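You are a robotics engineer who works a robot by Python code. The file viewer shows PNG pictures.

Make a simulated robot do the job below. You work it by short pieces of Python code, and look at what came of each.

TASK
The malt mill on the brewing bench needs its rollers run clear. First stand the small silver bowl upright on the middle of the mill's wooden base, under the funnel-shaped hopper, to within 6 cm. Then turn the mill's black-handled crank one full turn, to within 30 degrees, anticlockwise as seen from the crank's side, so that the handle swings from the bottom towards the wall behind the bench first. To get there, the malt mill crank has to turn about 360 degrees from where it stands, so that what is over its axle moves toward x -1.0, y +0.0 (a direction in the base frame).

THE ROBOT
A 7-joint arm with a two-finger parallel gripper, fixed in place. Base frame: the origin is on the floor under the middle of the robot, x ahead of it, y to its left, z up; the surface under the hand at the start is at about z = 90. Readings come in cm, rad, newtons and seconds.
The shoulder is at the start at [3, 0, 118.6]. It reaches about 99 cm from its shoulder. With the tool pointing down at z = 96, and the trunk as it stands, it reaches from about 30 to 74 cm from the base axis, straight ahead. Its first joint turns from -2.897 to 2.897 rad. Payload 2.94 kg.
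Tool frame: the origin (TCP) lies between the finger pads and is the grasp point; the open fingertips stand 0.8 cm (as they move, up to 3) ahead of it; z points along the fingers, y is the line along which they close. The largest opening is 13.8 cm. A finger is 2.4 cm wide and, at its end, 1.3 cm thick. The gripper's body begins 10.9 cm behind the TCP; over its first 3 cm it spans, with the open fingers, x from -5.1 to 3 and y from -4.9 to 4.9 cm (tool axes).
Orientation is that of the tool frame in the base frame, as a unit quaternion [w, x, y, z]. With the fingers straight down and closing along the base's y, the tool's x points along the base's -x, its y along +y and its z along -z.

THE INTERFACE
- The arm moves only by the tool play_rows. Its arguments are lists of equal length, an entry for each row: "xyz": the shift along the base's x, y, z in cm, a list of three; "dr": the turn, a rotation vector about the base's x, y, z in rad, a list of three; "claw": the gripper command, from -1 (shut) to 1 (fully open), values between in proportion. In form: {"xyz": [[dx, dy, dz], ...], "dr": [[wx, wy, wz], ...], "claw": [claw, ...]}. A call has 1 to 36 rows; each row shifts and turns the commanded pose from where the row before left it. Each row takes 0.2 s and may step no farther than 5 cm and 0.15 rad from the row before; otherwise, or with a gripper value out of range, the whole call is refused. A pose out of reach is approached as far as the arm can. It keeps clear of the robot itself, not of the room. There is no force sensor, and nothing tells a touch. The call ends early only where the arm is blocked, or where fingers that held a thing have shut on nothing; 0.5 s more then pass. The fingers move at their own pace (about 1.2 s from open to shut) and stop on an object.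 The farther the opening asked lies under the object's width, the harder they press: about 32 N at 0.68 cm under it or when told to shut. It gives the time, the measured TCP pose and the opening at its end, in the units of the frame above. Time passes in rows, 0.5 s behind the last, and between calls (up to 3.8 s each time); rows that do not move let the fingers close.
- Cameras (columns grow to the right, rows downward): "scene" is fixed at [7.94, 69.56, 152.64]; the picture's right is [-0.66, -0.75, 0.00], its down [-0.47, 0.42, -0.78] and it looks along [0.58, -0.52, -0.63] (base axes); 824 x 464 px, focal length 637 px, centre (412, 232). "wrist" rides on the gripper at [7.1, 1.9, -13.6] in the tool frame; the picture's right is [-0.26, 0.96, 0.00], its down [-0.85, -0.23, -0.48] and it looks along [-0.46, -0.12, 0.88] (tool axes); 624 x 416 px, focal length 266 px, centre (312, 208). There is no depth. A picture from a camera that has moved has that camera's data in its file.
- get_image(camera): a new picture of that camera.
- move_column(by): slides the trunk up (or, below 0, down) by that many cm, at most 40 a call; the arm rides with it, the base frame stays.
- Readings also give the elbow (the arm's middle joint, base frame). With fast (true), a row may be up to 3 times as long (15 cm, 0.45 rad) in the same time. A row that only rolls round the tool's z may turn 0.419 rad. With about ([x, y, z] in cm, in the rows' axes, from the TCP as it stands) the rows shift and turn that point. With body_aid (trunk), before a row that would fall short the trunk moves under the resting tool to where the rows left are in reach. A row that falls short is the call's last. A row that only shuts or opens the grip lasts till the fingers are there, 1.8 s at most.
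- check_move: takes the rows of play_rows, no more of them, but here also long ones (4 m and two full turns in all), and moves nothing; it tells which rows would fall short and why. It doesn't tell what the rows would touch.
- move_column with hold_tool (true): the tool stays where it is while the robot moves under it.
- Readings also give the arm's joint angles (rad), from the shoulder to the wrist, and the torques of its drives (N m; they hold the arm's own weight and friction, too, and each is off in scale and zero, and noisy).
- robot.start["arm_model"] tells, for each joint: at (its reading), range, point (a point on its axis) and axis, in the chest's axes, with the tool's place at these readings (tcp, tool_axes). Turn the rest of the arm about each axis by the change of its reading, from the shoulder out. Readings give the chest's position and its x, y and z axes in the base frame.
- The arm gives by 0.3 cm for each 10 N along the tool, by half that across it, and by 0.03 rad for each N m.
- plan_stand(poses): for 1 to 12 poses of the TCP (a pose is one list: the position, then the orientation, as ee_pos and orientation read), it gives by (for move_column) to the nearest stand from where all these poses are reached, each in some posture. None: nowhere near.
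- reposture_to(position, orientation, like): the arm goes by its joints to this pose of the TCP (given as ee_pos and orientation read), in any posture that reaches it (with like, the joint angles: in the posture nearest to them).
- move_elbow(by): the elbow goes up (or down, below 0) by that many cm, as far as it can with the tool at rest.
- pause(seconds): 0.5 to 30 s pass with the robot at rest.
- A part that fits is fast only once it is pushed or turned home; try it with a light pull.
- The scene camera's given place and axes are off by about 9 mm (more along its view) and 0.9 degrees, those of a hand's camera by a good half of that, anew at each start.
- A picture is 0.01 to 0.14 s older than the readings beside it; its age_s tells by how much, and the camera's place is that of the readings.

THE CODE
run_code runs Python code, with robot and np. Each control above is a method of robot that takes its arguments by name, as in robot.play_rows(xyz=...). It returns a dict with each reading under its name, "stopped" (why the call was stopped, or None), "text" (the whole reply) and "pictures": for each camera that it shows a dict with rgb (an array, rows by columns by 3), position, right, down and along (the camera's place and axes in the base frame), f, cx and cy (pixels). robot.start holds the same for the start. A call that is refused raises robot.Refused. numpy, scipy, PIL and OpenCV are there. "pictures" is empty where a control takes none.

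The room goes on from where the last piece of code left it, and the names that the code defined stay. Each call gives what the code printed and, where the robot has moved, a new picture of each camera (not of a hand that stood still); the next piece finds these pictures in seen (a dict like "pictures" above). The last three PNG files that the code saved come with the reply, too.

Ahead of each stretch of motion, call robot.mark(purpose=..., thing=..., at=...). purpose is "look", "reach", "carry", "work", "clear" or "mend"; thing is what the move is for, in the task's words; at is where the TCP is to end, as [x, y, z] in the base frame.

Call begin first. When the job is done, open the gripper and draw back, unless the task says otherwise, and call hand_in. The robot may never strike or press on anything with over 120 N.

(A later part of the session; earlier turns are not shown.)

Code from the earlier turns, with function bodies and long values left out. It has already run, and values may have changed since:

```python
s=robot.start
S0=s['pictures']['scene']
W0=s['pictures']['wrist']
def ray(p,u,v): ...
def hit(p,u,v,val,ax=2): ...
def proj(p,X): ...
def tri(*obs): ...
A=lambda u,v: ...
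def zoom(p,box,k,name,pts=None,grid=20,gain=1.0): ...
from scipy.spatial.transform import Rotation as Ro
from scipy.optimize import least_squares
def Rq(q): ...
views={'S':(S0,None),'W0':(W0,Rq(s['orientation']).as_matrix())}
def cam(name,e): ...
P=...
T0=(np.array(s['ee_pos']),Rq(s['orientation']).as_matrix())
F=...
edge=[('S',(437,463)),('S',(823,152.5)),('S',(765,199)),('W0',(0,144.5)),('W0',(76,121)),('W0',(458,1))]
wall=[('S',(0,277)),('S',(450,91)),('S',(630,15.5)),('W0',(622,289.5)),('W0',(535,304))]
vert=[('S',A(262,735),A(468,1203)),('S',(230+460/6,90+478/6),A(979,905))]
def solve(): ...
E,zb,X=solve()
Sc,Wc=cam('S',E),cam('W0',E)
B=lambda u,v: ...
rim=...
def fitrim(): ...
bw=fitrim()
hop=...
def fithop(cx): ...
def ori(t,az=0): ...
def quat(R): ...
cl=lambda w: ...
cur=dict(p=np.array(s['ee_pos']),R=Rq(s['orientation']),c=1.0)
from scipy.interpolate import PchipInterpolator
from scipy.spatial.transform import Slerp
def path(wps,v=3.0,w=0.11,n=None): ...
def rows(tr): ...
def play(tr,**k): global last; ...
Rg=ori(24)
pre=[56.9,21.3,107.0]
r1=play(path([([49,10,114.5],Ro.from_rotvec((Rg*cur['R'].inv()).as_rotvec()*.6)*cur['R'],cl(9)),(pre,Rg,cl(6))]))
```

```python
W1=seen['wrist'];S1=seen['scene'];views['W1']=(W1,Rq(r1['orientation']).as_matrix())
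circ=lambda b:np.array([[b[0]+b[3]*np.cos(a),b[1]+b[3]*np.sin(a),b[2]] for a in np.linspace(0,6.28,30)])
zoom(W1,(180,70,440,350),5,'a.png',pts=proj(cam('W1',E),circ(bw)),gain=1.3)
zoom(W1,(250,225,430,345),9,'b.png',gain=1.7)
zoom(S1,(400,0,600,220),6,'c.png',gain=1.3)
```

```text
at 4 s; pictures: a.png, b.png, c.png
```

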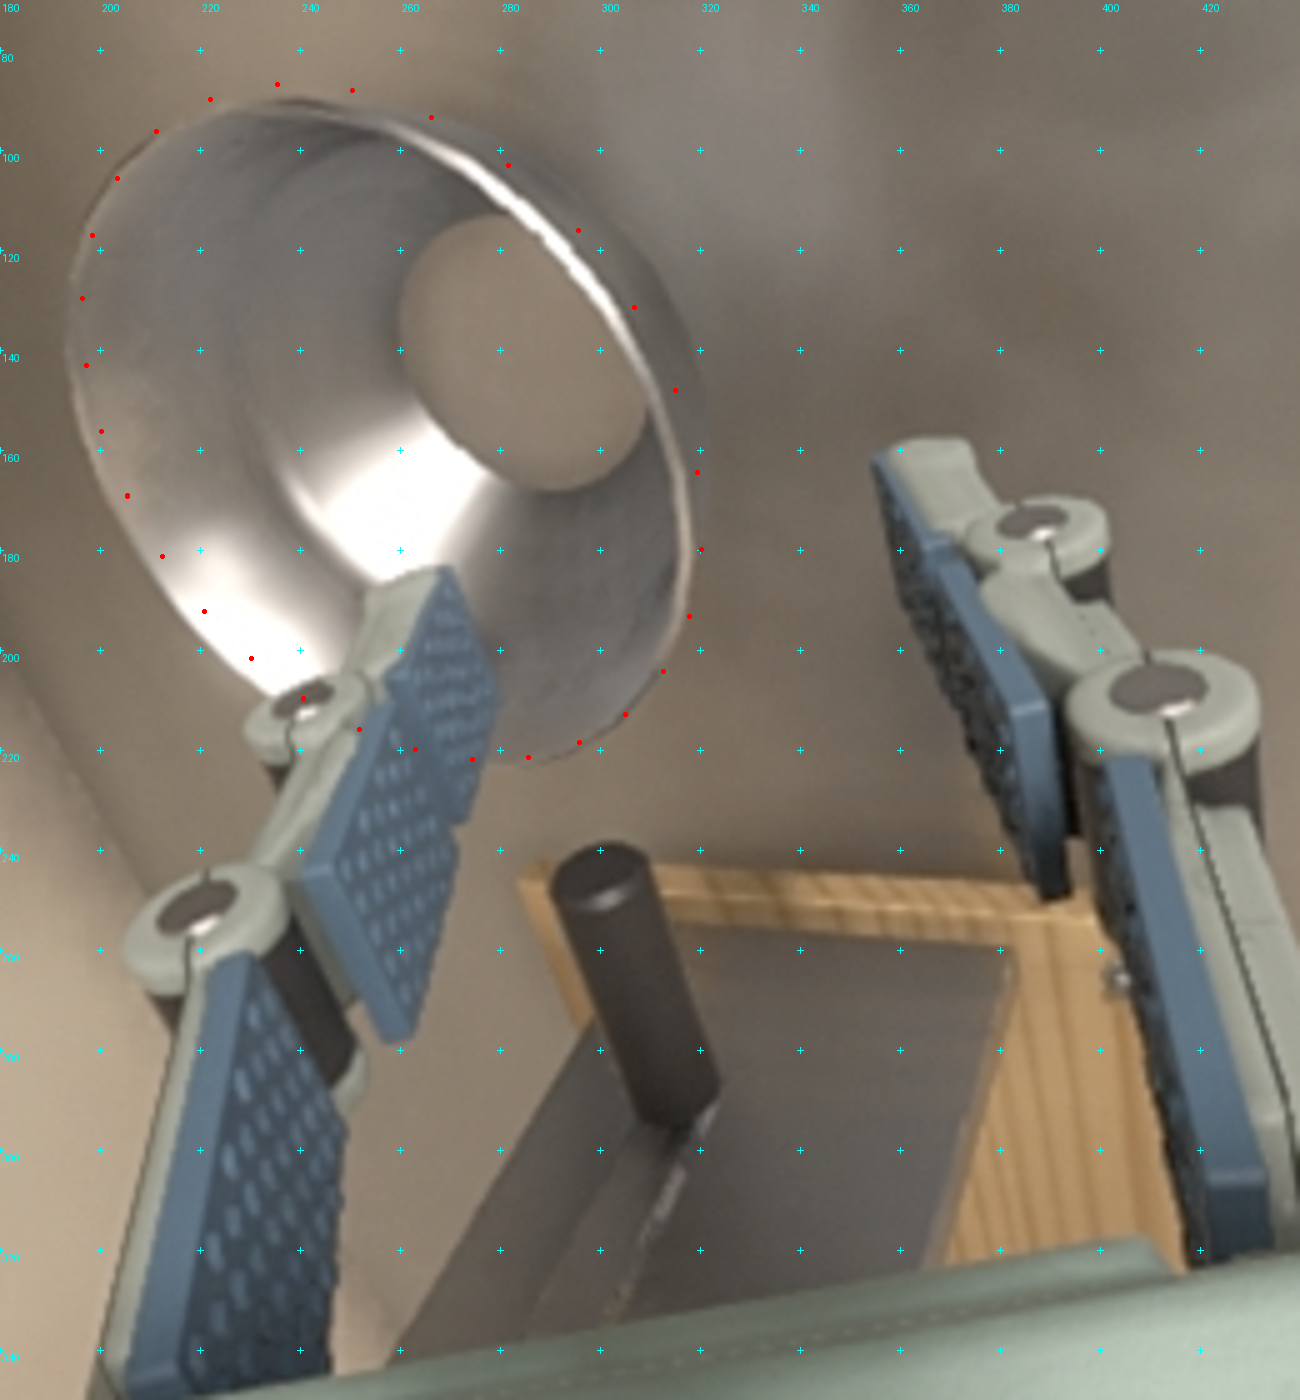

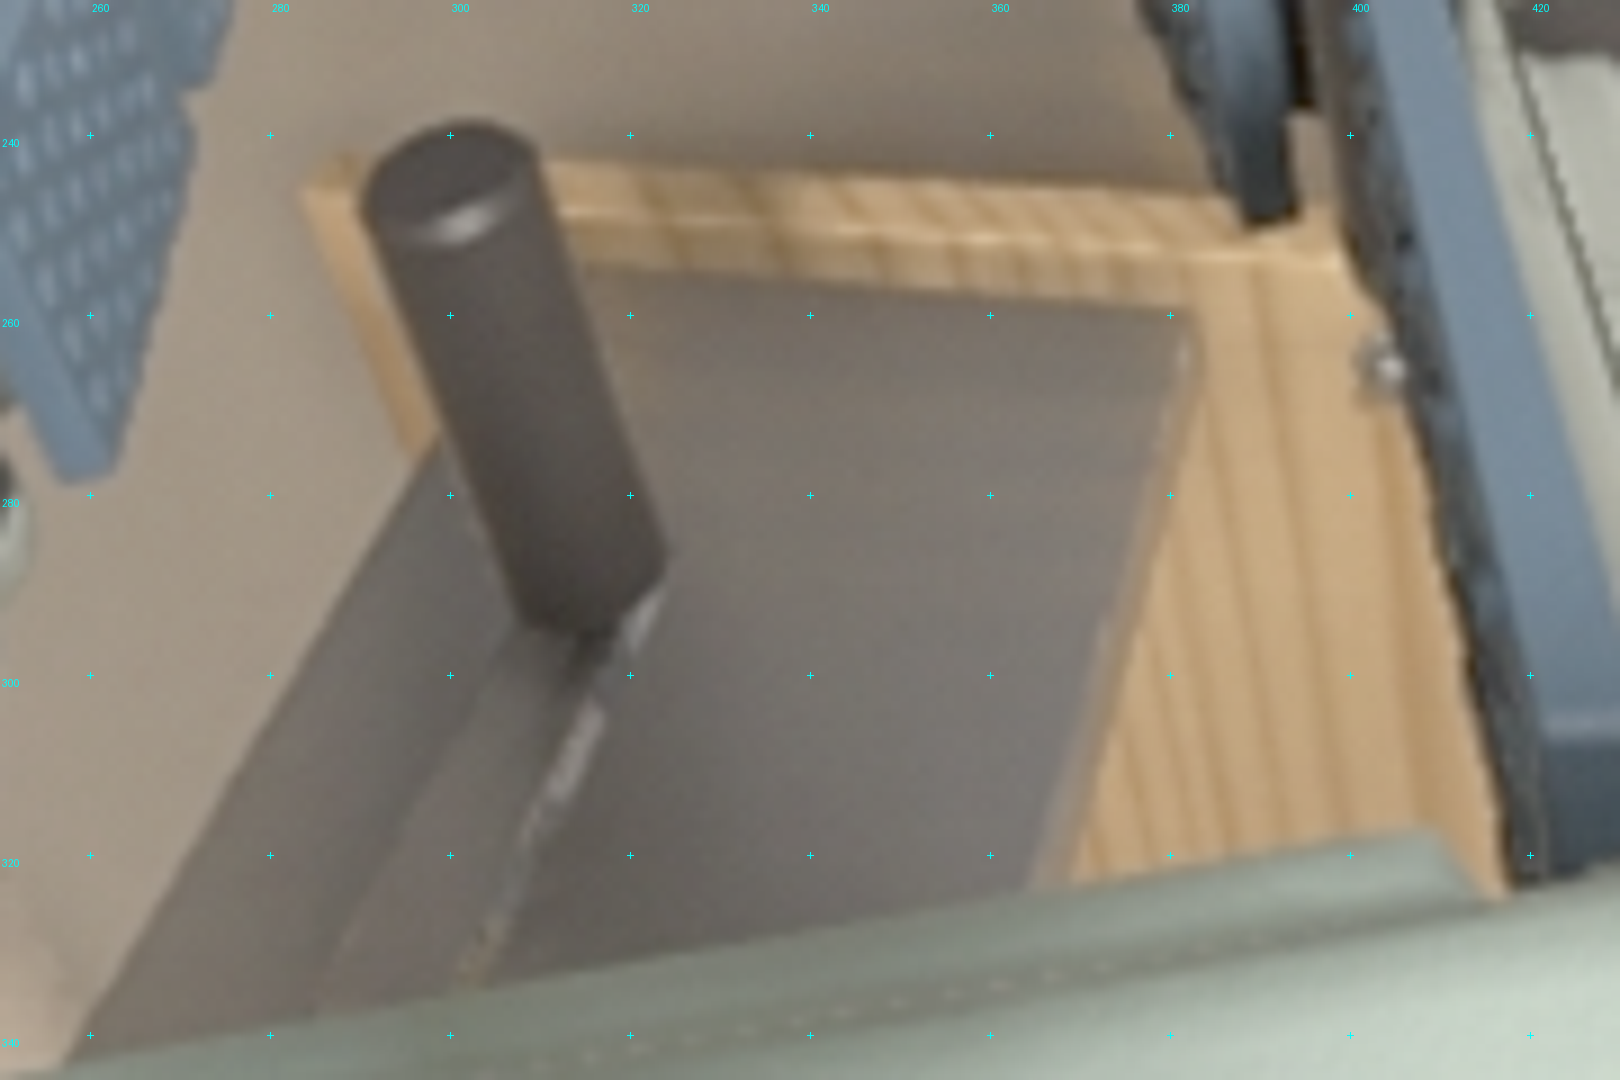

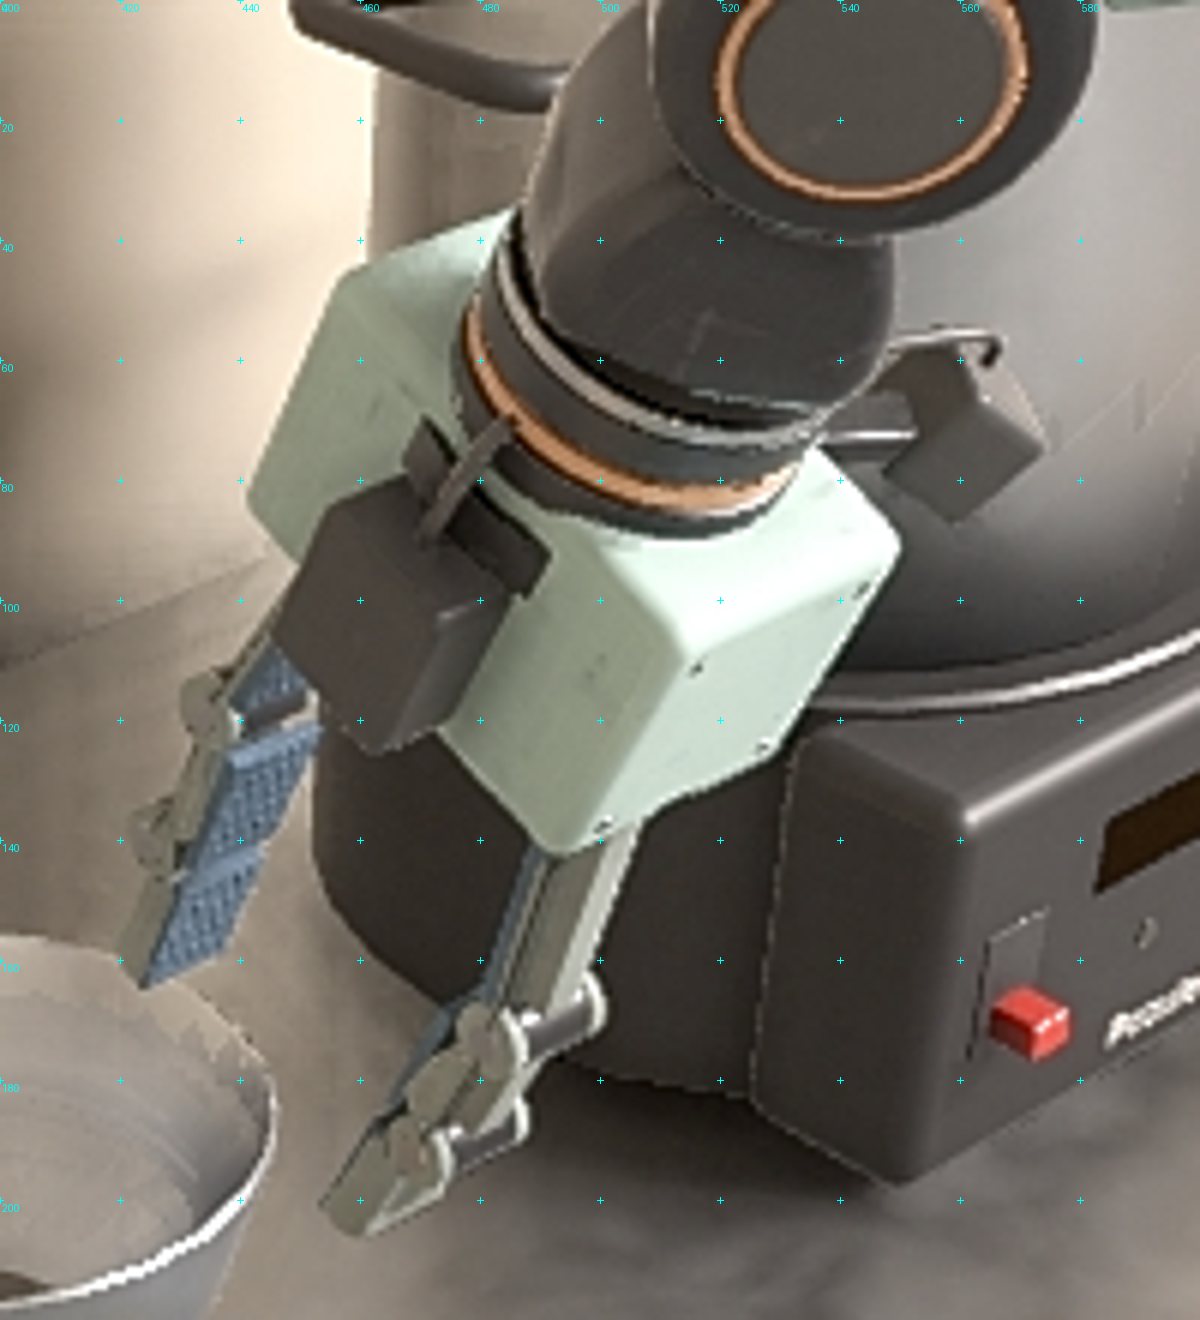

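```python
T1=(np.array(r1['ee_pos']),Rq(r1['orientation']).as_matrix())
P.update({'hend':{'S':B(805,700),'W0':(1537/2.5,517/2.5),'W1':(300,244.7)},
 'bolt':{'S':A(1029,941),'W1':(404,265.7)},'postfr':{'S':A(1000,893),'W1':(383.5,259)},'BR':{'W0':(1490/2.5,548/2.5),'W1':(287.5,242)}})
F=[('S',T0,0,-1,-1,(701,48.3)),('S',T0,0,1,-1,(717,53.7)),('W0',T0,0,-1,-1,(226.2,236.5)),('W0',T0,0,1,-1,(212,208.7)),('W0',T0,0,1,1,(420.5,157)),('W0',T0,0,-1,1,(423,190)),
 ('S',T1,1,-1,-1,(424,165)),('S',T1,1,1,-1,(437.5,158.5)),('W1',T1,1,1,-1,(270,183)),('W1',T1,1,-1,-1,(280,210)),('W1',T1,1,1,1,(354,161.5))]
FP=[(6.9,.8),(3.06,2.5)]
rim+=[('W1',(180+u/5,70+v/5)) for u,v in [(68,350),(80,250),(130,160),(200,115),(280,100),(380,118),(480,168),(570,250),(640,355),(685,470),(692,560),(670,660),(610,738),(530,768),(240,670),(160,575),(100,470)]]
edge+=[('W1',(622,182)),('W1',(575,350))]
wall+=[('W1',(66,0)),('W1',(128,105))]
extra=lambda C,X,zb:[(X['BR'][2]-zb)/.3]
def solve():
    names=list(P);k=len(FP)*2
    x0=np.r_[np.zeros(12),90,35.5,97,1.15,bw,np.ravel(FP),np.concatenate([tri(*[(views[v][0],*uv) for v,uv in P[n].items()])[0] for n in names])]
    def res(x,show=False):
        e=x[:12];zb,xe,xw,fx=x[12:16];b=x[16:20];fp=x[20:20+k].reshape(-1,2);X=dict(zip(names,x[20+k:].reshape(-1,3)))
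        C={v:cam(v,e) for v in views};r=[]
        r+=list(e[0:3]/.7)+list(e[3:6]/.011)+list(e[6:9]/.35)+list(e[9:12]/.006)+[(zb-90)/.5,(fx-1.15)/.15]+list(((fp-FP)/[.5,1]).ravel())
        for n in names:
            for v,uv in P[n].items():
                d=proj(C[v],X[n])-uv;r+=list(d/.8)
                if show and np.abs(d).max()>1.0:print(n,v,d)
        r.append((X['stain'][2]-zb)/.1);r+=extra(C,X,zb)
        for v,T,i,sx,sy,uv in F:
            d=proj(C[v],T[0]+T[1]@[sx*fx,sy*fp[i,0],fp[i,1]])-uv;r+=list(d/1.0)
            if show and np.abs(d).max()>1:print('F',v,d)
        for v,uv in edge:r.append((hit(C[v],*uv,zb)[0]-xe)/.25)
        for v,uv in wall:r.append((hit(C[v],*uv,zb)[0]-xw)/.6)
        if show:print([round(float(hit(C[v],*uv,zb)[0]),2) for v,uv in edge+wall])
        for v,uv in rim:r.append((np.linalg.norm(hit(C[v],*uv,b[2])[:2]-b[:2])-b[3])/.12)
        for v,a,b in vert:
            n=np.cross(ray(C[v],*a)[1],ray(C[v],*b)[1]);r.append(n[2]/np.linalg.norm(n)/.006)
        return np.array(r)
    o=least_squares(res,x0,loss='soft_l1');res(o.x,True)
    print('cost',o.cost,'S',o.x[:3],np.degrees(o.x[3:6]),'W',o.x[6:9],np.degrees(o.x[9:12]),o.x[12:20+k])
    return o.x[:12],o.x[12],o.x[16:20],dict(zip(names,o.x[20+k:].reshape(-1,3)))
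E,zb,bw,X=solve()
Sc=cam('S',E)
for n in('hend','bolt','postfr','BR'):print(n,X[n])
zt=X['postfr'][2]
for n,uv in dict(FR=(1096,950),BL=(279,958),FL=(456,1245),postR_fl=(979,905),postR_fr=(1000,893),postR_bl=(833,765),postL_fl=(468,1203),postL_fr=(497,1190)).items():
    print(n,hit(Sc,*A(*uv),zt))
sil=[('S',B(*p)) for p in [(1255,720),(1235,770),(1190,820),(1140,865),(1080,905),(985,925),(880,900),(830,868),(740,800)]]+[('W1',(180+u/5,70+v/5)) for u,v in[(560,175),(640,255),(690,340),(710,430),(705,510)]]
for z in np.arange(90,97.5,1):print(z,np.array([np.linalg.norm(hit(cam(v,E),*uv,z)[:2]-bw[:2]) for v,uv in sil]))
```

```text
BR W1 [-0.54  1.08]
[35.11, 34.99, 35.03, 34.98, 35.04, 35.11, 35.63, 35.03, 96.35, 95.84, 95.91, 96.49, 96.28, 96.75, 96.31]
cost 24.144358188870466 S [ 1.   -0.91 -0.67] [0.62 0.28 1.05] W [ 0.95 -0.1  -1.94] [-0.05 -0.37 -0.12] [90.44 35.08 96.28  1.17 68.73 21.7  98.38  7.96  7.05  0.49  3.11  2.42]
hend [ 63.89  30.19 101.34]
bolt [55.12 40.89 92.01]
postfr [58.03 40.18 91.9 ]
BR [74.99 39.45 90.5 ]
FR [52.91 39.02 91.9 ]
BL [74.57 64.76 91.9 ]
FL [56.84 64.74 91.9 ]
postR_fl [58.13 41.25 91.9 ]
postR_fr [58.12 40.18 91.9 ]
postR_bl [69.64 41.39 91.9 ]
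postL_fl [58.24 63.69 91.9 ]
postL_fr [58.07 62.66 91.9 ]
90.0 [8.73 7.18 5.46 4.26 3.74 3.47 3.48 3.95 6.44 4.79 4.3  4.57 5.25 6.23]
91.0 [8.01 6.74 5.41 4.72 4.67 4.64 4.35 4.38 6.1  5.2  4.86 5.06 5.52 6.23]
92.0 [7.46 6.53 5.64 5.41 5.7  5.81 5.35 5.06 6.01 5.64 5.42 5.57 5.84 6.31]
93.0 [7.1  6.55 6.12 6.26 6.77 6.98 6.41 5.92 6.19 6.1  5.99 6.09 6.21 6.46]
94.0 [6.98 6.82 6.79 7.21 7.88 8.15 7.51 6.88 6.6  6.59 6.55 6.62 6.62 6.68]
95.0 [7.09 7.31 7.6  8.23 9.01 9.32 8.64 7.92 7.21 7.09 7.12 7.16 7.05 6.96]
96.0 [ 7.44  7.97  8.52  9.3  10.15 10.49  9.78  8.99  7.98  7.61  7.68  7.7
  7.52  7.29]
97.0 [ 7.99  8.76  9.51 10.39 11.29 11.66 10.93 10.1   8.86  8.13  8.24  8.24
  8.    7.67]
at 4 s; pictures: none, as the robot has not moved
```

```python
def cam(name,e):
    p,Rt=views[name];q=dict(p)
    if Rt is None: dp=e[0:3];dR=Ro.from_rotvec(e[3:6]).as_matrix();q['f']=p['f']*(1+e[12])
    else: dp=Rt@e[6:9];dR=Ro.from_rotvec(Rt@e[9:12]).as_matrix();q['f']=p['f']*(1+e[13])
    q['position']=p['position']+dp
    for k in('right','down','along'):q[k]=dR@p[k]
    return q
MS=np.array([S0['right'],S0['down'],S0['along']]);MW=np.array([W0['right'],W0['down'],W0['along']])@T0[1]
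def solve(sf=1e-4):
    names=list(P);k=len(FP)*2
    x0=np.r_[np.zeros(14),90,35.5,97,1.15,bw,np.ravel(FP),np.concatenate([tri(*[(views[v][0],*uv) for v,uv in P[n].items()])[0] for n in names])]
    def res(x,show=False):
        e=x[:14];zb,xe,xw,fx=x[14:18];b=x[18:22];fp=x[22:22+k].reshape(-1,2);X=dict(zip(names,x[22+k:].reshape(-1,3)))
        C={v:cam(v,e) for v in views};r=[]
        r+=list(MS@e[0:3]/[.6,.6,2])+list(e[3:6]/.011)+list(MW@e[6:9]/[.35,.35,1.5])+list(e[9:12]/.006)+list(e[12:]/sf)+[(zb-90)/.5,(fx-1.18)/.08]+list(((fp-FP)/[.15,.5]).ravel())
        for n in names:
            for v,uv in P[n].items():
                d=proj(C[v],X[n])-uv;r+=list(d/.8)
                if show and np.abs(d).max()>1.0:print(n,v,d)
        r.append((X['stain'][2]-zb)/.1);r+=extra(C,X,zb)
        for v,T,i,sx,sy,uv in F:
            d=proj(C[v],T[0]+T[1]@[sx*fx,sy*fp[i,0],fp[i,1]])-uv;r+=list(d/1.0)
            if show and np.abs(d).max()>1:print('F',v,d)
        for v,uv in edge:r.append((hit(C[v],*uv,zb)[0]-xe)/.25)
        for v,uv in wall:r.append((hit(C[v],*uv,zb)[0]-xw)/.6)
        for v,uv in rim:r.append((np.linalg.norm(hit(C[v],*uv,b[2])[:2]-b[:2])-b[3])/.12)
        for v,a,b in vert:
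            n=np.cross(ray(C[v],*a)[1],ray(C[v],*b)[1]);r.append(n[2]/np.linalg.norm(n)/.006)
        return np.array(r)
    o=least_squares(res,x0,loss='soft_l1',x_scale='jac');res(o.x,True)
    print('cost',o.cost,'S',MS@o.x[:3],np.degrees(o.x[3:6]),'W',MW@o.x[6:9],np.degrees(o.x[9:12]),'f%',o.x[12:14]*100,o.x[14:22+k])
    X=dict(zip(names,o.x[22+k:].reshape(-1,3)));print({n:X[n] for n in('hend','postfr')})
    return o.x[:14],o.x[14],o.x[18:22],X
solve(.02)
E,zb,bw,X=solve();Sc=cam('S',E)
```

```text
cost 17.247700881683933 S [-0.04 -0.21  1.1 ] [0.57 0.21 0.97] W [-0.37  0.11 -2.44] [-0.08 -0.42 -0.12] f% [0.65 0.97] [90.45 35.11 96.17  1.18 68.7  21.67 98.39  7.95  7.12  0.54  3.12  2.46]
{'hend': array([ 63.87,  30.17, 101.36]), 'postfr': array([58.03, 40.14, 91.93])}
cost 17.74503230128287 S [-0.03 -0.21  1.7 ] [0.55 0.21 0.99] W [-0.34  0.12 -2.15] [-0.02 -0.41 -0.12] f% [0. 0.] [90.51 35.09 96.23  1.17 68.68 21.68 98.44  7.95  7.07  0.51  3.11  2.41]
{'hend': array([ 63.85,  30.16, 101.39]), 'postfr': array([58.01, 40.12, 91.99])}
at 4 s; pictures: none, as the robot has not moved
```

```python
Rg=ori(21);g=[60.85,21.7,98.2]
robot.mark(purpose='reach',thing='small silver bowl',at=g)
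tr=path([(g,Rg,cl(3.5))],v=2.0)
r2=play(tr+[(g,Rg,-1.0)])
```

```text
t: 6.5
ee_pos: [60.84, 21.7, 98.18]
orientation: [0.128, -0.696, 0.696, -0.126]
grip_width: 0.29
joint angles: [-0.328, 0.663, 0.127, 1.658, -0.445, 0.531, -0.803]
joint torques: [0.6, -20.82, 0.09, -9.35, -0.29, -0.45, 0.02]
elbow: [26.4, 8.22, 144.89]
joints allow a turn about the tool's z of: [4.887, -2.618]
trunk travel left (down, up): [-40.6, 4.7]
chest position: [0.07, -0.07, 118.63]
chest axes: [[1.0, 0.0, -0.0002], [0.0, 1.0, 0.0], [0.0002, 0.0, 1.0]]
err [-0.01  0.   -0.02] [0.16 0.32 0.03] None
at 6 s; pictures: scene, wrist
```

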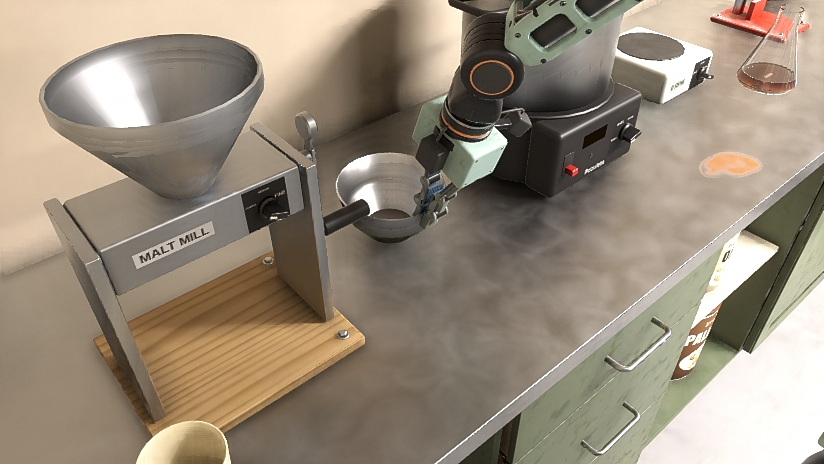

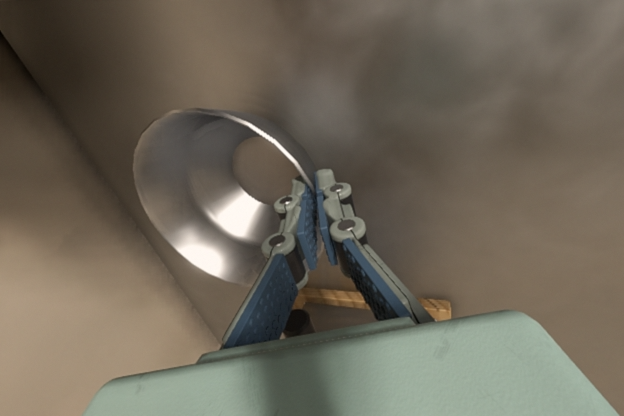

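```python
W2=seen['wrist'];S2=seen['scene'];views['W2']=(W2,Rq(r2['orientation']).as_matrix())
for z in (98,101,104):print('cup',z,[hit(Sc,u,v,z) for u,v in [(137,463),(230,463),(195,421),(222,432)]])
tr=path([([58.5,20.2,99.8],Rg,-1),([49,20.5,102],Rg,-1),([41,28,103],Rg,-1),([39,39,103],Rg,-1),([41,47,103],Rg,-1),([45.5,51.2,102.6],Rg,-1)],v=2.6)
c=np.array([t[0] for t in tr])+[7.9,0,0]
print('gaps',[round(float(np.linalg.norm(c[:,:2]-q,axis=1).min()-8),1) for q in([58,40.1],[58,41.3],[62.8,30.2],[65,30.2])],len(tr))
robot.mark(purpose='carry',thing='small silver bowl',at=[55,52.2,99.8])
r3=play(tr)
```

```text
cup 98 [array([50.08, 67.26, 98.  ]), array([44.46, 60.74, 98.  ]), array([50.76, 61.17, 98.  ]), array([47.92, 59.75, 98.  ])]
cup 101 [array([ 47.79,  67.34, 101.  ]), array([ 42.48,  61.18, 101.  ]), array([ 48.43,  61.58, 101.  ]), array([ 45.75,  60.24, 101.  ])]
cup 104 [array([ 45.5 ,  67.41, 104.  ]), array([ 40.51,  61.62, 104.  ]), array([ 46.11,  62.  , 104.  ]), array([ 43.58,  60.74, 104.  ])]
gaps [2.9, 2.6, 1.9, 1.6] 22
t: 11.4
ee_pos: [45.47, 51.24, 102.5]
orientation: [-0.13, 0.695, -0.695, 0.129]
grip_width: 0.29
joint angles: [-0.894, 0.806, 0.185, 1.26, -0.552, 0.951, -0.265]
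joint torques: [0.24, -24.26, -0.16, -9.83, -0.85, -0.25, 0.05]
elbow: [20.38, 22.68, 141.42]
joints allow a turn about the tool's z of: [4.014, -2.967]
trunk travel left (down, up): [-40.6, 4.7]
chest position: [0.07, -0.07, 118.63]
chest axes: [[1.0, 0.0, -0.0001], [0.0, 1.0, 0.0], [0.0001, 0.0, 1.0]]
err [-0.03  0.04 -0.1 ] [ 0.08 -0.11  0.01] None
at 11 s; pictures: scene, wrist
```

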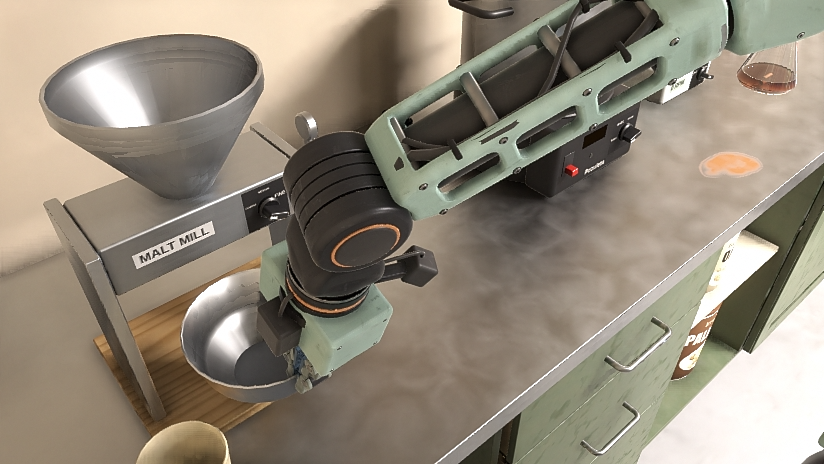

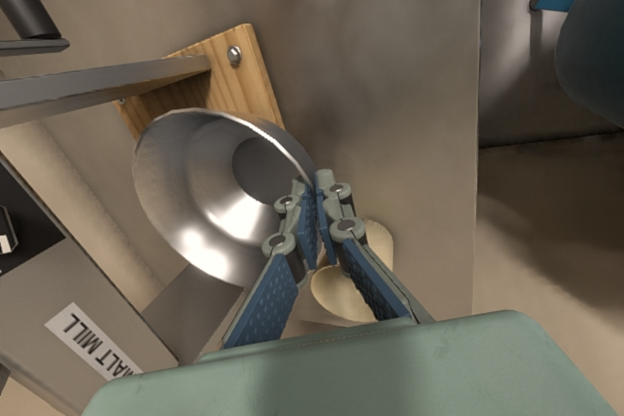

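```python
W3=seen['wrist'];S3=seen['scene'];views['W3']=(W3,Rq(r3['orientation']).as_matrix())
zoom(W3,(0,0,290,170),6,'a.png',gain=1.4)
zoom(W3,(0,140,220,400),5,'b.png',gain=1.4)
zoom(S0,(110,160,380,360),6,'c.png',gain=1.2)
```

```text
at 11 s; pictures: a.png, b.png, c.png
```

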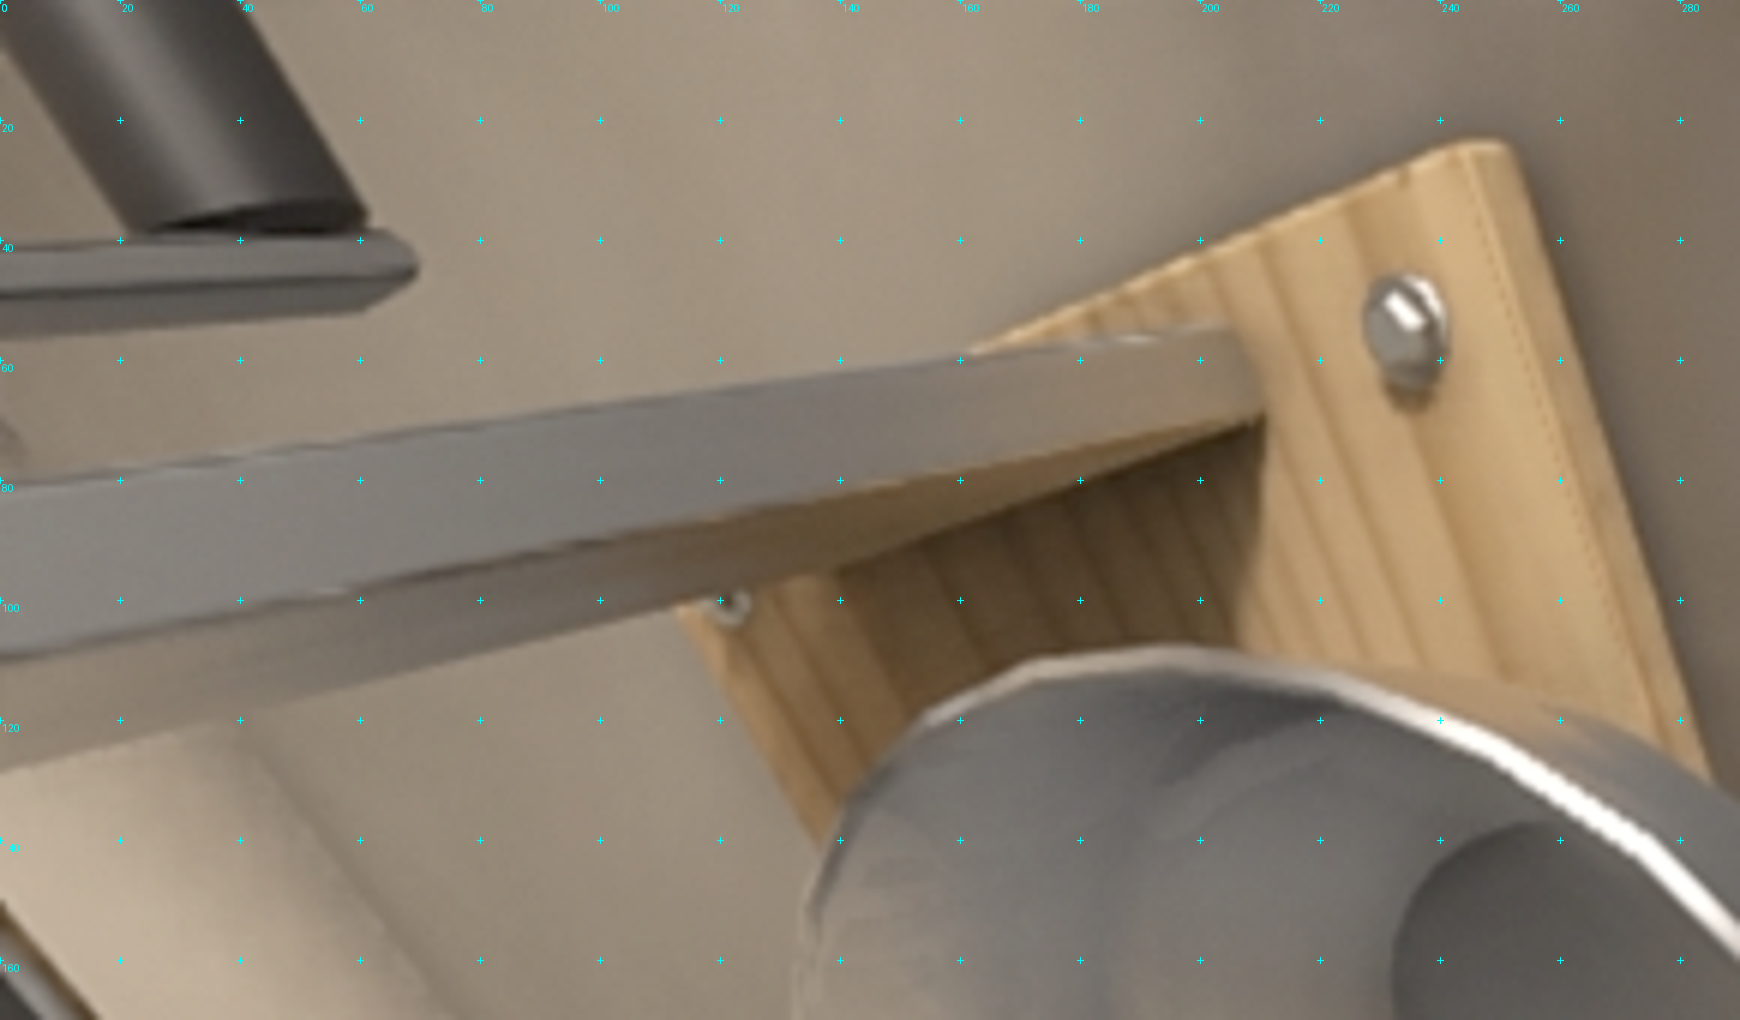

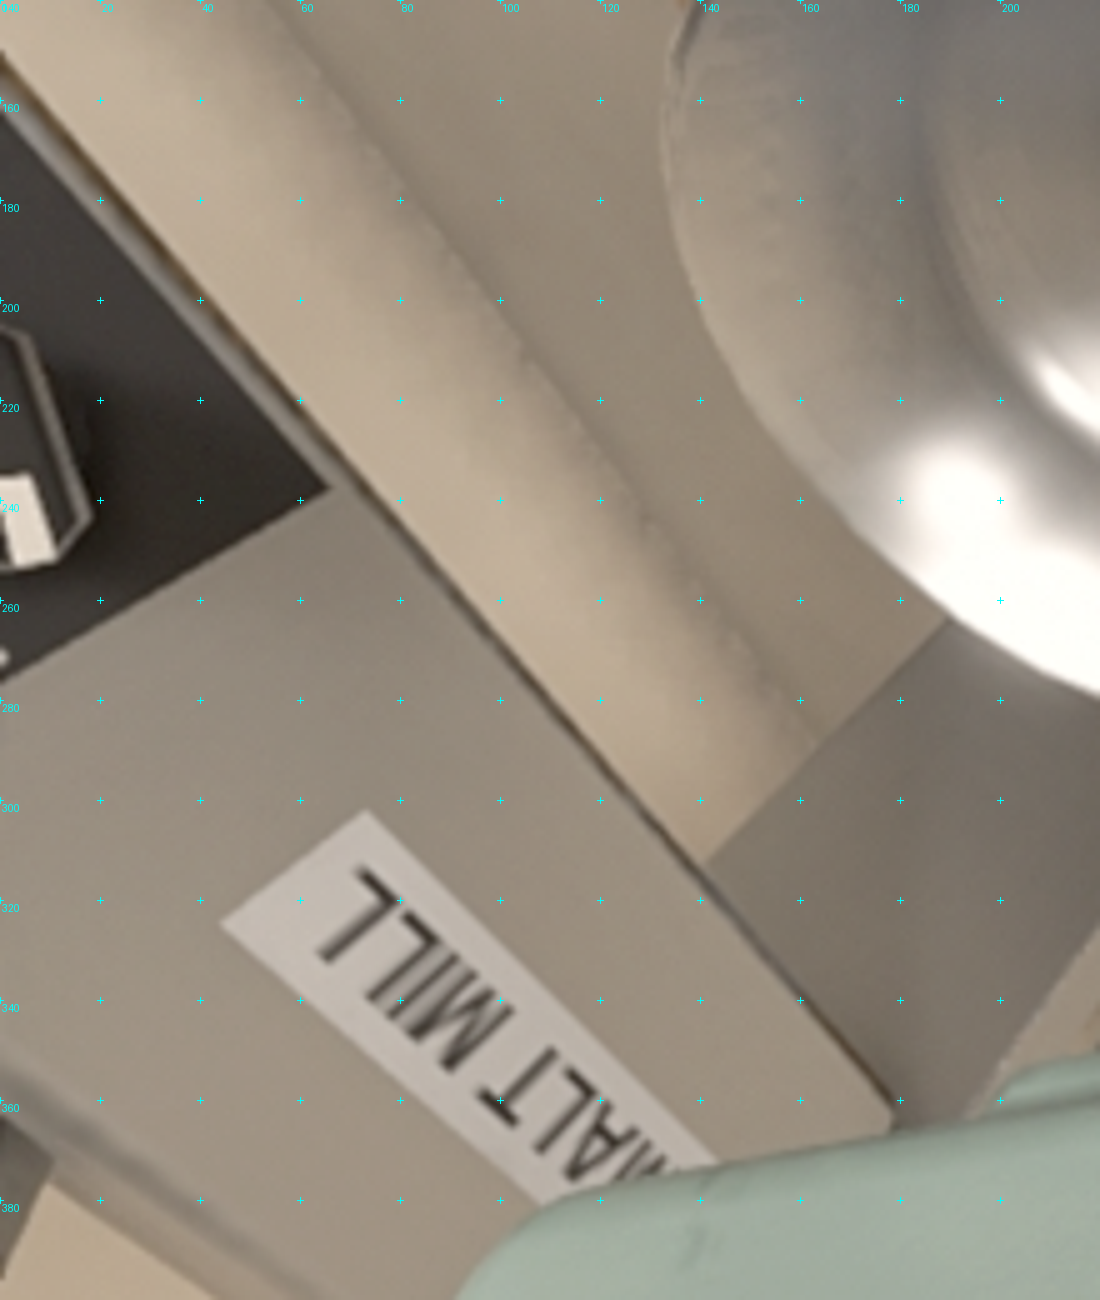

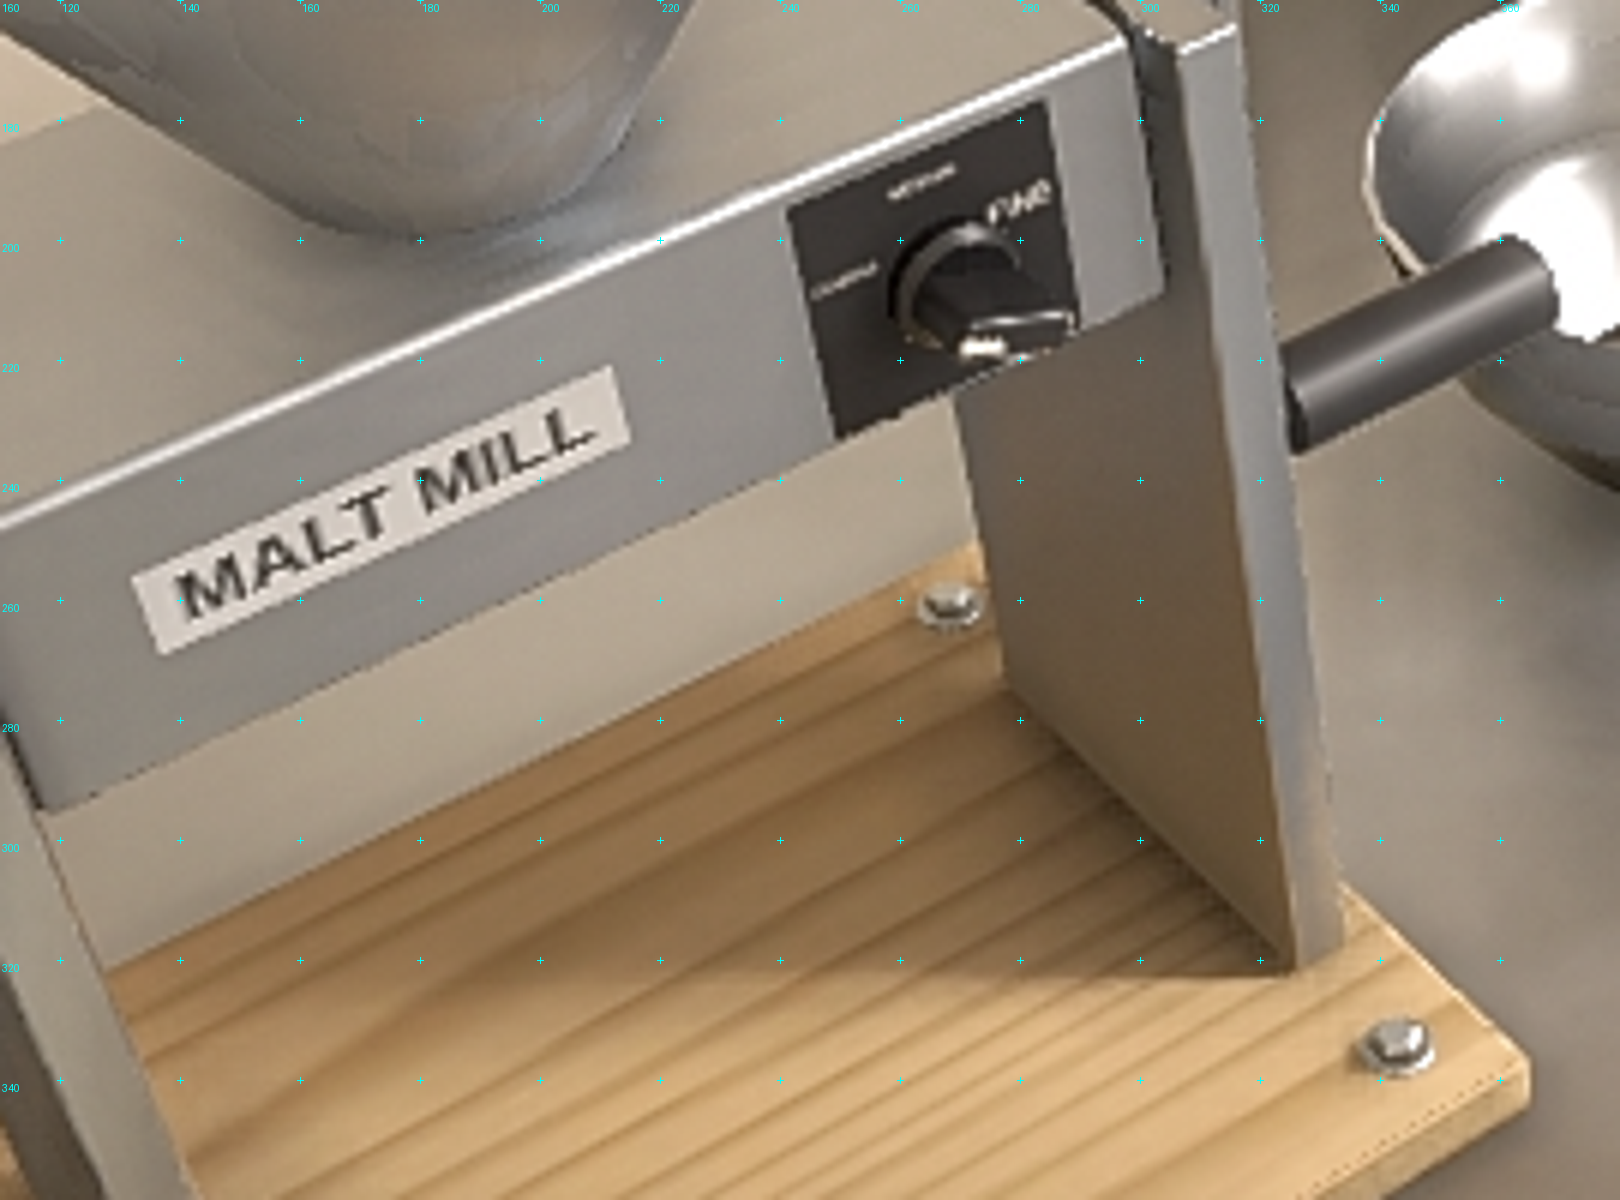

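```python
Cc=lambda u,v:(110+u/6,160+v/6)
P['bolt']['W3']=(1402/6,325/6);P['bolt']['S']=Cc(1400,1040)
P['postfr']['W3']=(1236/6,323/6);P['postfr']['S']=Cc(1345,945)
P.update({'postfl':{'S':Cc(1297,972),'W3':(1268/6,415/6)},'postbl':{'S':Cc(1003,685),'W3':(835/6,570/6)},
'FRt':{'S':Cc(1527,1063),'W3':(1462/6,143/6)},'FRb':{'S':Cc(1528,1102),'W3':(1508/6,143/6)},
'labTR':{'S':Cc(611,364),'W3':(220/5,140+922/5)},'labBR':{'S':Cc(632,441),'W3':(368/5,140+809/5)},
'panBL':{'S':Cc(835,441),'W3':(333/5,140+488/5)},'houBL':{'S':Cc(45,812),'W3':(893/5,140+1105/5)},'knob':{'S':Cc(982,347),'W3':(25/5,140+520/5)}})
edge+=[('W3',(480,10)),('W3',(472.5,305))]
extra=lambda C,X,zb:[(X['BR'][2]-zb)/.3,(X['FRb'][2]-zb)/.15,(X['postfl'][2]-X['postbl'][2])/.1,(X['postfl'][2]-X['FRt'][2])/.1]
E,zb,bw,X=solve();Sc=cam('S',E)
for n in X:print(n,X[n])
# held bowl
rs=[('S',p) for p in [(181,338),(186,312),(205,288),(235,272),(260,268),(187,360),(210,380),(245,389),(275,385)]]+[('W3',p) for p in [(132.5,163),(140,137),(154,119),(193,108),(225,114),(255,126),(140,203),(160,234),(190,264),(219,279)]]
def fb(x):
    n=Ro.from_rotvec([x[3],x[4],0]).apply([0,0,1]);r=[]
    for v,uv in rs:
        o,d=ray(cam(v,E),*uv);q=o+d*((x[:3]-o)@n)/(d@n);r.append(np.linalg.norm(q-x[:3])-bw[3])
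    return r
o=least_squares(fb,[53,51,103,0,0]);print(o.x[:3],np.degrees(o.x[3:]),o.fun)
```

```text
bolt W1 [ 1.07 -0.3 ]
BR W1 [-0.58  1.08]
cost 19.702592751696052 S [ 0.02 -0.35  1.74] [0.59 0.26 1.01] W [-0.35  0.15 -2.15] [-0.05 -0.39 -0.13] f% [0. 0.] [90.51 35.12 96.2   1.17 68.63 21.67 98.49  7.93  7.05  0.47  3.1   2.36]
{'hend': array([ 63.82,  30.13, 101.43]), 'postfr': array([57.95, 39.98, 92.12])}
dTL [ 56.8   -7.21 100.49]
dTR [ 56.73 -13.03 100.6 ]
dBR [ 56.84 -13.13  98.26]
dBL [56.8  -7.19 98.32]
bar [ 54.57 -67.8   92.41]
stain [ 43.01 -34.72  90.53]
l1 [ 56.87 -16.1   96.5 ]
l2 [ 56.93 -17.1   99.12]
l3 [ 56.88 -19.9   99.15]
p1 [ 63.4  -57.93  96.49]
p2 [ 62.98 -51.62  91.42]
hend [ 63.82  30.13 101.43]
bolt [55.01 40.77 92.16]
postfr [57.95 39.98 92.12]
BR [74.93 39.42 90.57]
postfl [58.09 41.27 92.07]
postbl [69.64 41.28 92.07]
FRt [52.96 38.97 92.05]
FRb [53.14 38.91 90.5 ]
labTR [ 58.73  51.82 113.46]
labBR [ 58.68  51.82 111.87]
panBL [ 58.76  48.37 109.98]
houBL [ 59.16  62.06 109.61]
knob [ 56.12  46.58 112.71]
[ 53.24  51.46 103.26] [ 0.47 -4.44] [-0.16 -0.06  0.08  0.09 -0.1  -0.05 -0.03  0.04 -0.03 -0.04 -0.08 -0.
 -0.04 -0.1  -0.01  0.05 -0.08  0.12 -0.09]
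at 11 s; pictures: none, as the robot has not moved
```

```python
pl=[55.0,51.9,99.6]
robot.mark(purpose='carry',thing='small silver bowl',at=pl)
r4=play(path([([49.5,51.9,102.1],Rg,-1),([54.4,51.9,101.0],Rg,-1),(pl,Rg,-1)],v=1.5))
```

```text
t: 13.6
ee_pos: [55.09, 51.82, 99.67]
orientation: [0.13, -0.695, 0.695, -0.13]
grip_width: 0.29
joint angles: [-0.805, 1.047, 0.195, 0.881, -0.531, 1.038, -0.454]
joint torques: [-0.16, -27.04, -0.28, -9.91, -0.82, -0.37, 0.13]
elbow: [25.24, 24.14, 133.91]
joints allow a turn about the tool's z of: [3.84, -2.618]
trunk travel left (down, up): [-40.6, 4.7]
chest position: [0.08, -0.05, 118.63]
chest axes: [[1.0, 0.0, -0.0002], [0.0, 1.0, -0.0002], [0.0002, 0.0002, 1.0]]
err [ 0.09 -0.08  0.07] [-0.   -0.19 -0.  ] None
at 14 s; pictures: scene, wrist
```

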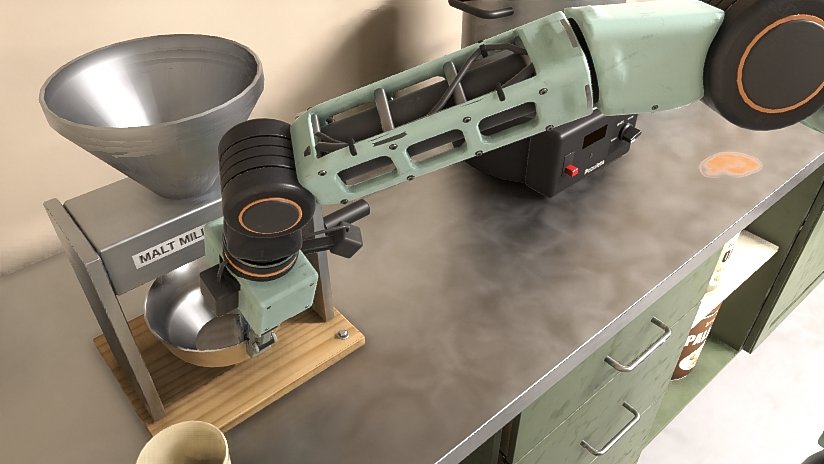

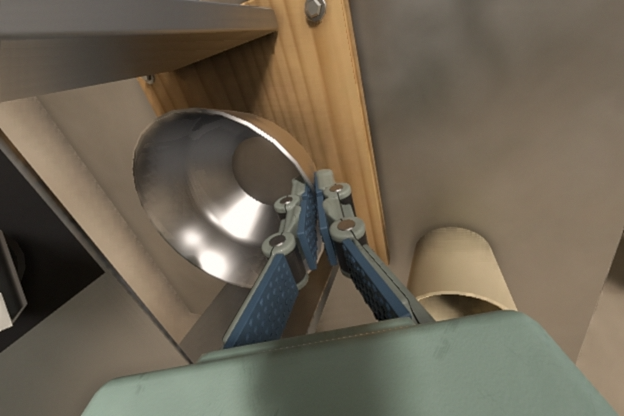

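```python
W4=seen['wrist'];views['W4']=(W4,Rq(r4['orientation']).as_matrix())
print('check',proj(cam('W4',E),[X['postfl'],X['panBL'],X['bolt']]))
def oc(t,yaw):
    R=ori(t);y=R.as_matrix()[:,1]
    Q=Ro.from_rotvec(-y*np.radians(yaw))*R
    assert Q.as_matrix()[1,2]>=0
    return Q
am=s['arm_model']
def fk(q):
    R=np.eye(3);t=np.zeros(3);ax=[];pt=[]
    for i in range(7):
        a=np.array(am['axis'][i]);p=np.array(am['point'][i]);ax.append(R@a);pt.append(R@p+t)
        Ri=Ro.from_rotvec(a*(q[i]-am['at'][i])).as_matrix();t=t+R@(p-Ri@p);R=R@Ri
    tcp=R@am['tcp']+t;ch=np.array([0,0,118.6])
    J=np.array([np.r_[np.cross(a,tcp-p)/50,a] for a,p in zip(ax,pt)]).T
    return tcp+ch,R@np.array(am['tool_axes']).T,J,np.array(pt)+ch
def ik(q,p,R):
    q=np.array(q,float)
    for _ in range(60):
        a,b,J,_p=fk(q);e=np.r_[(np.array(p)-a)/50,(R*Ro.from_matrix(b).inv()).as_rotvec()]
        if np.linalg.norm(e)<1e-3:break
        dq=J.T@np.linalg.solve(J@J.T+1e-4*np.eye(6),e);q+=dq*min(1,.1/np.abs(dq).max())
    return q
for t,yw in[(25,25),(30,25),(35,28),(45,30)]:
    R=oc(t,yw);q=r4['joint angles'];Q=[]
    for a in np.linspace(0,2*np.pi,37):
        q=ik(q,np.array([63.85+11.2*np.sin(a),33,112.65-11.2*np.cos(a)])-R.as_matrix()[:,2],R);Q.append(q)
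    print(t,yw,np.min(Q,0),np.max(Q,0))
C3=cam('W3',E);C1=cam('W1',E)
print('handle root',tri((C3,252/6,218/6),(C1,316,288.5)),hit(C3,252/6,218/6,63.85,0))
print('arm edges',hit(C3,1,248/6,63.1,0),hit(C3,1,297/6,63.1,0))
zoom(S0,(270,95,390,245),9,'a.png',pts=proj(Sc,[[63.85,y,112.65] for y in(37.5,38,38.5,39,40)]+[[63.85,y,101.43] for y in(30.1,33,37)]+[[63.85,38.5,z] for z in(115,116,117,118)]),gain=1.2)
```

```text
check [[276.92  30.2 ]
 [103.12 272.44]
 [312.01   7.04]]
25 25 [-0.05  0.34  0.6   0.85 -0.39  0.26 -1.18] [ 0.21  0.96  0.85  1.9  -0.16  0.97 -0.93]
30 25 [-0.05  0.31  0.52  1.01 -0.53  0.14 -1.13] [ 0.25  0.92  0.9   1.98 -0.25  0.82 -0.78]
35 28 [-0.11  0.32  0.42  1.16 -0.69 -0.05 -1.07] [ 0.42  0.92  1.09  2.06 -0.41  0.67 -0.67]
45 30 [-0.81  0.15 -0.35  1.37 -2.24 -0.47 -0.51] [-0.22  0.74  0.18  2.18 -0.65 -0.14  1.04]
handle root (array([ 63.62,  36.64, 101.65]), [0.0, 0.0]) [ 63.85  36.58 101.51]
arm edges [ 63.1   36.98 104.4 ] [ 63.1   37.42 104.69]
at 14 s; pictures: a.png
```

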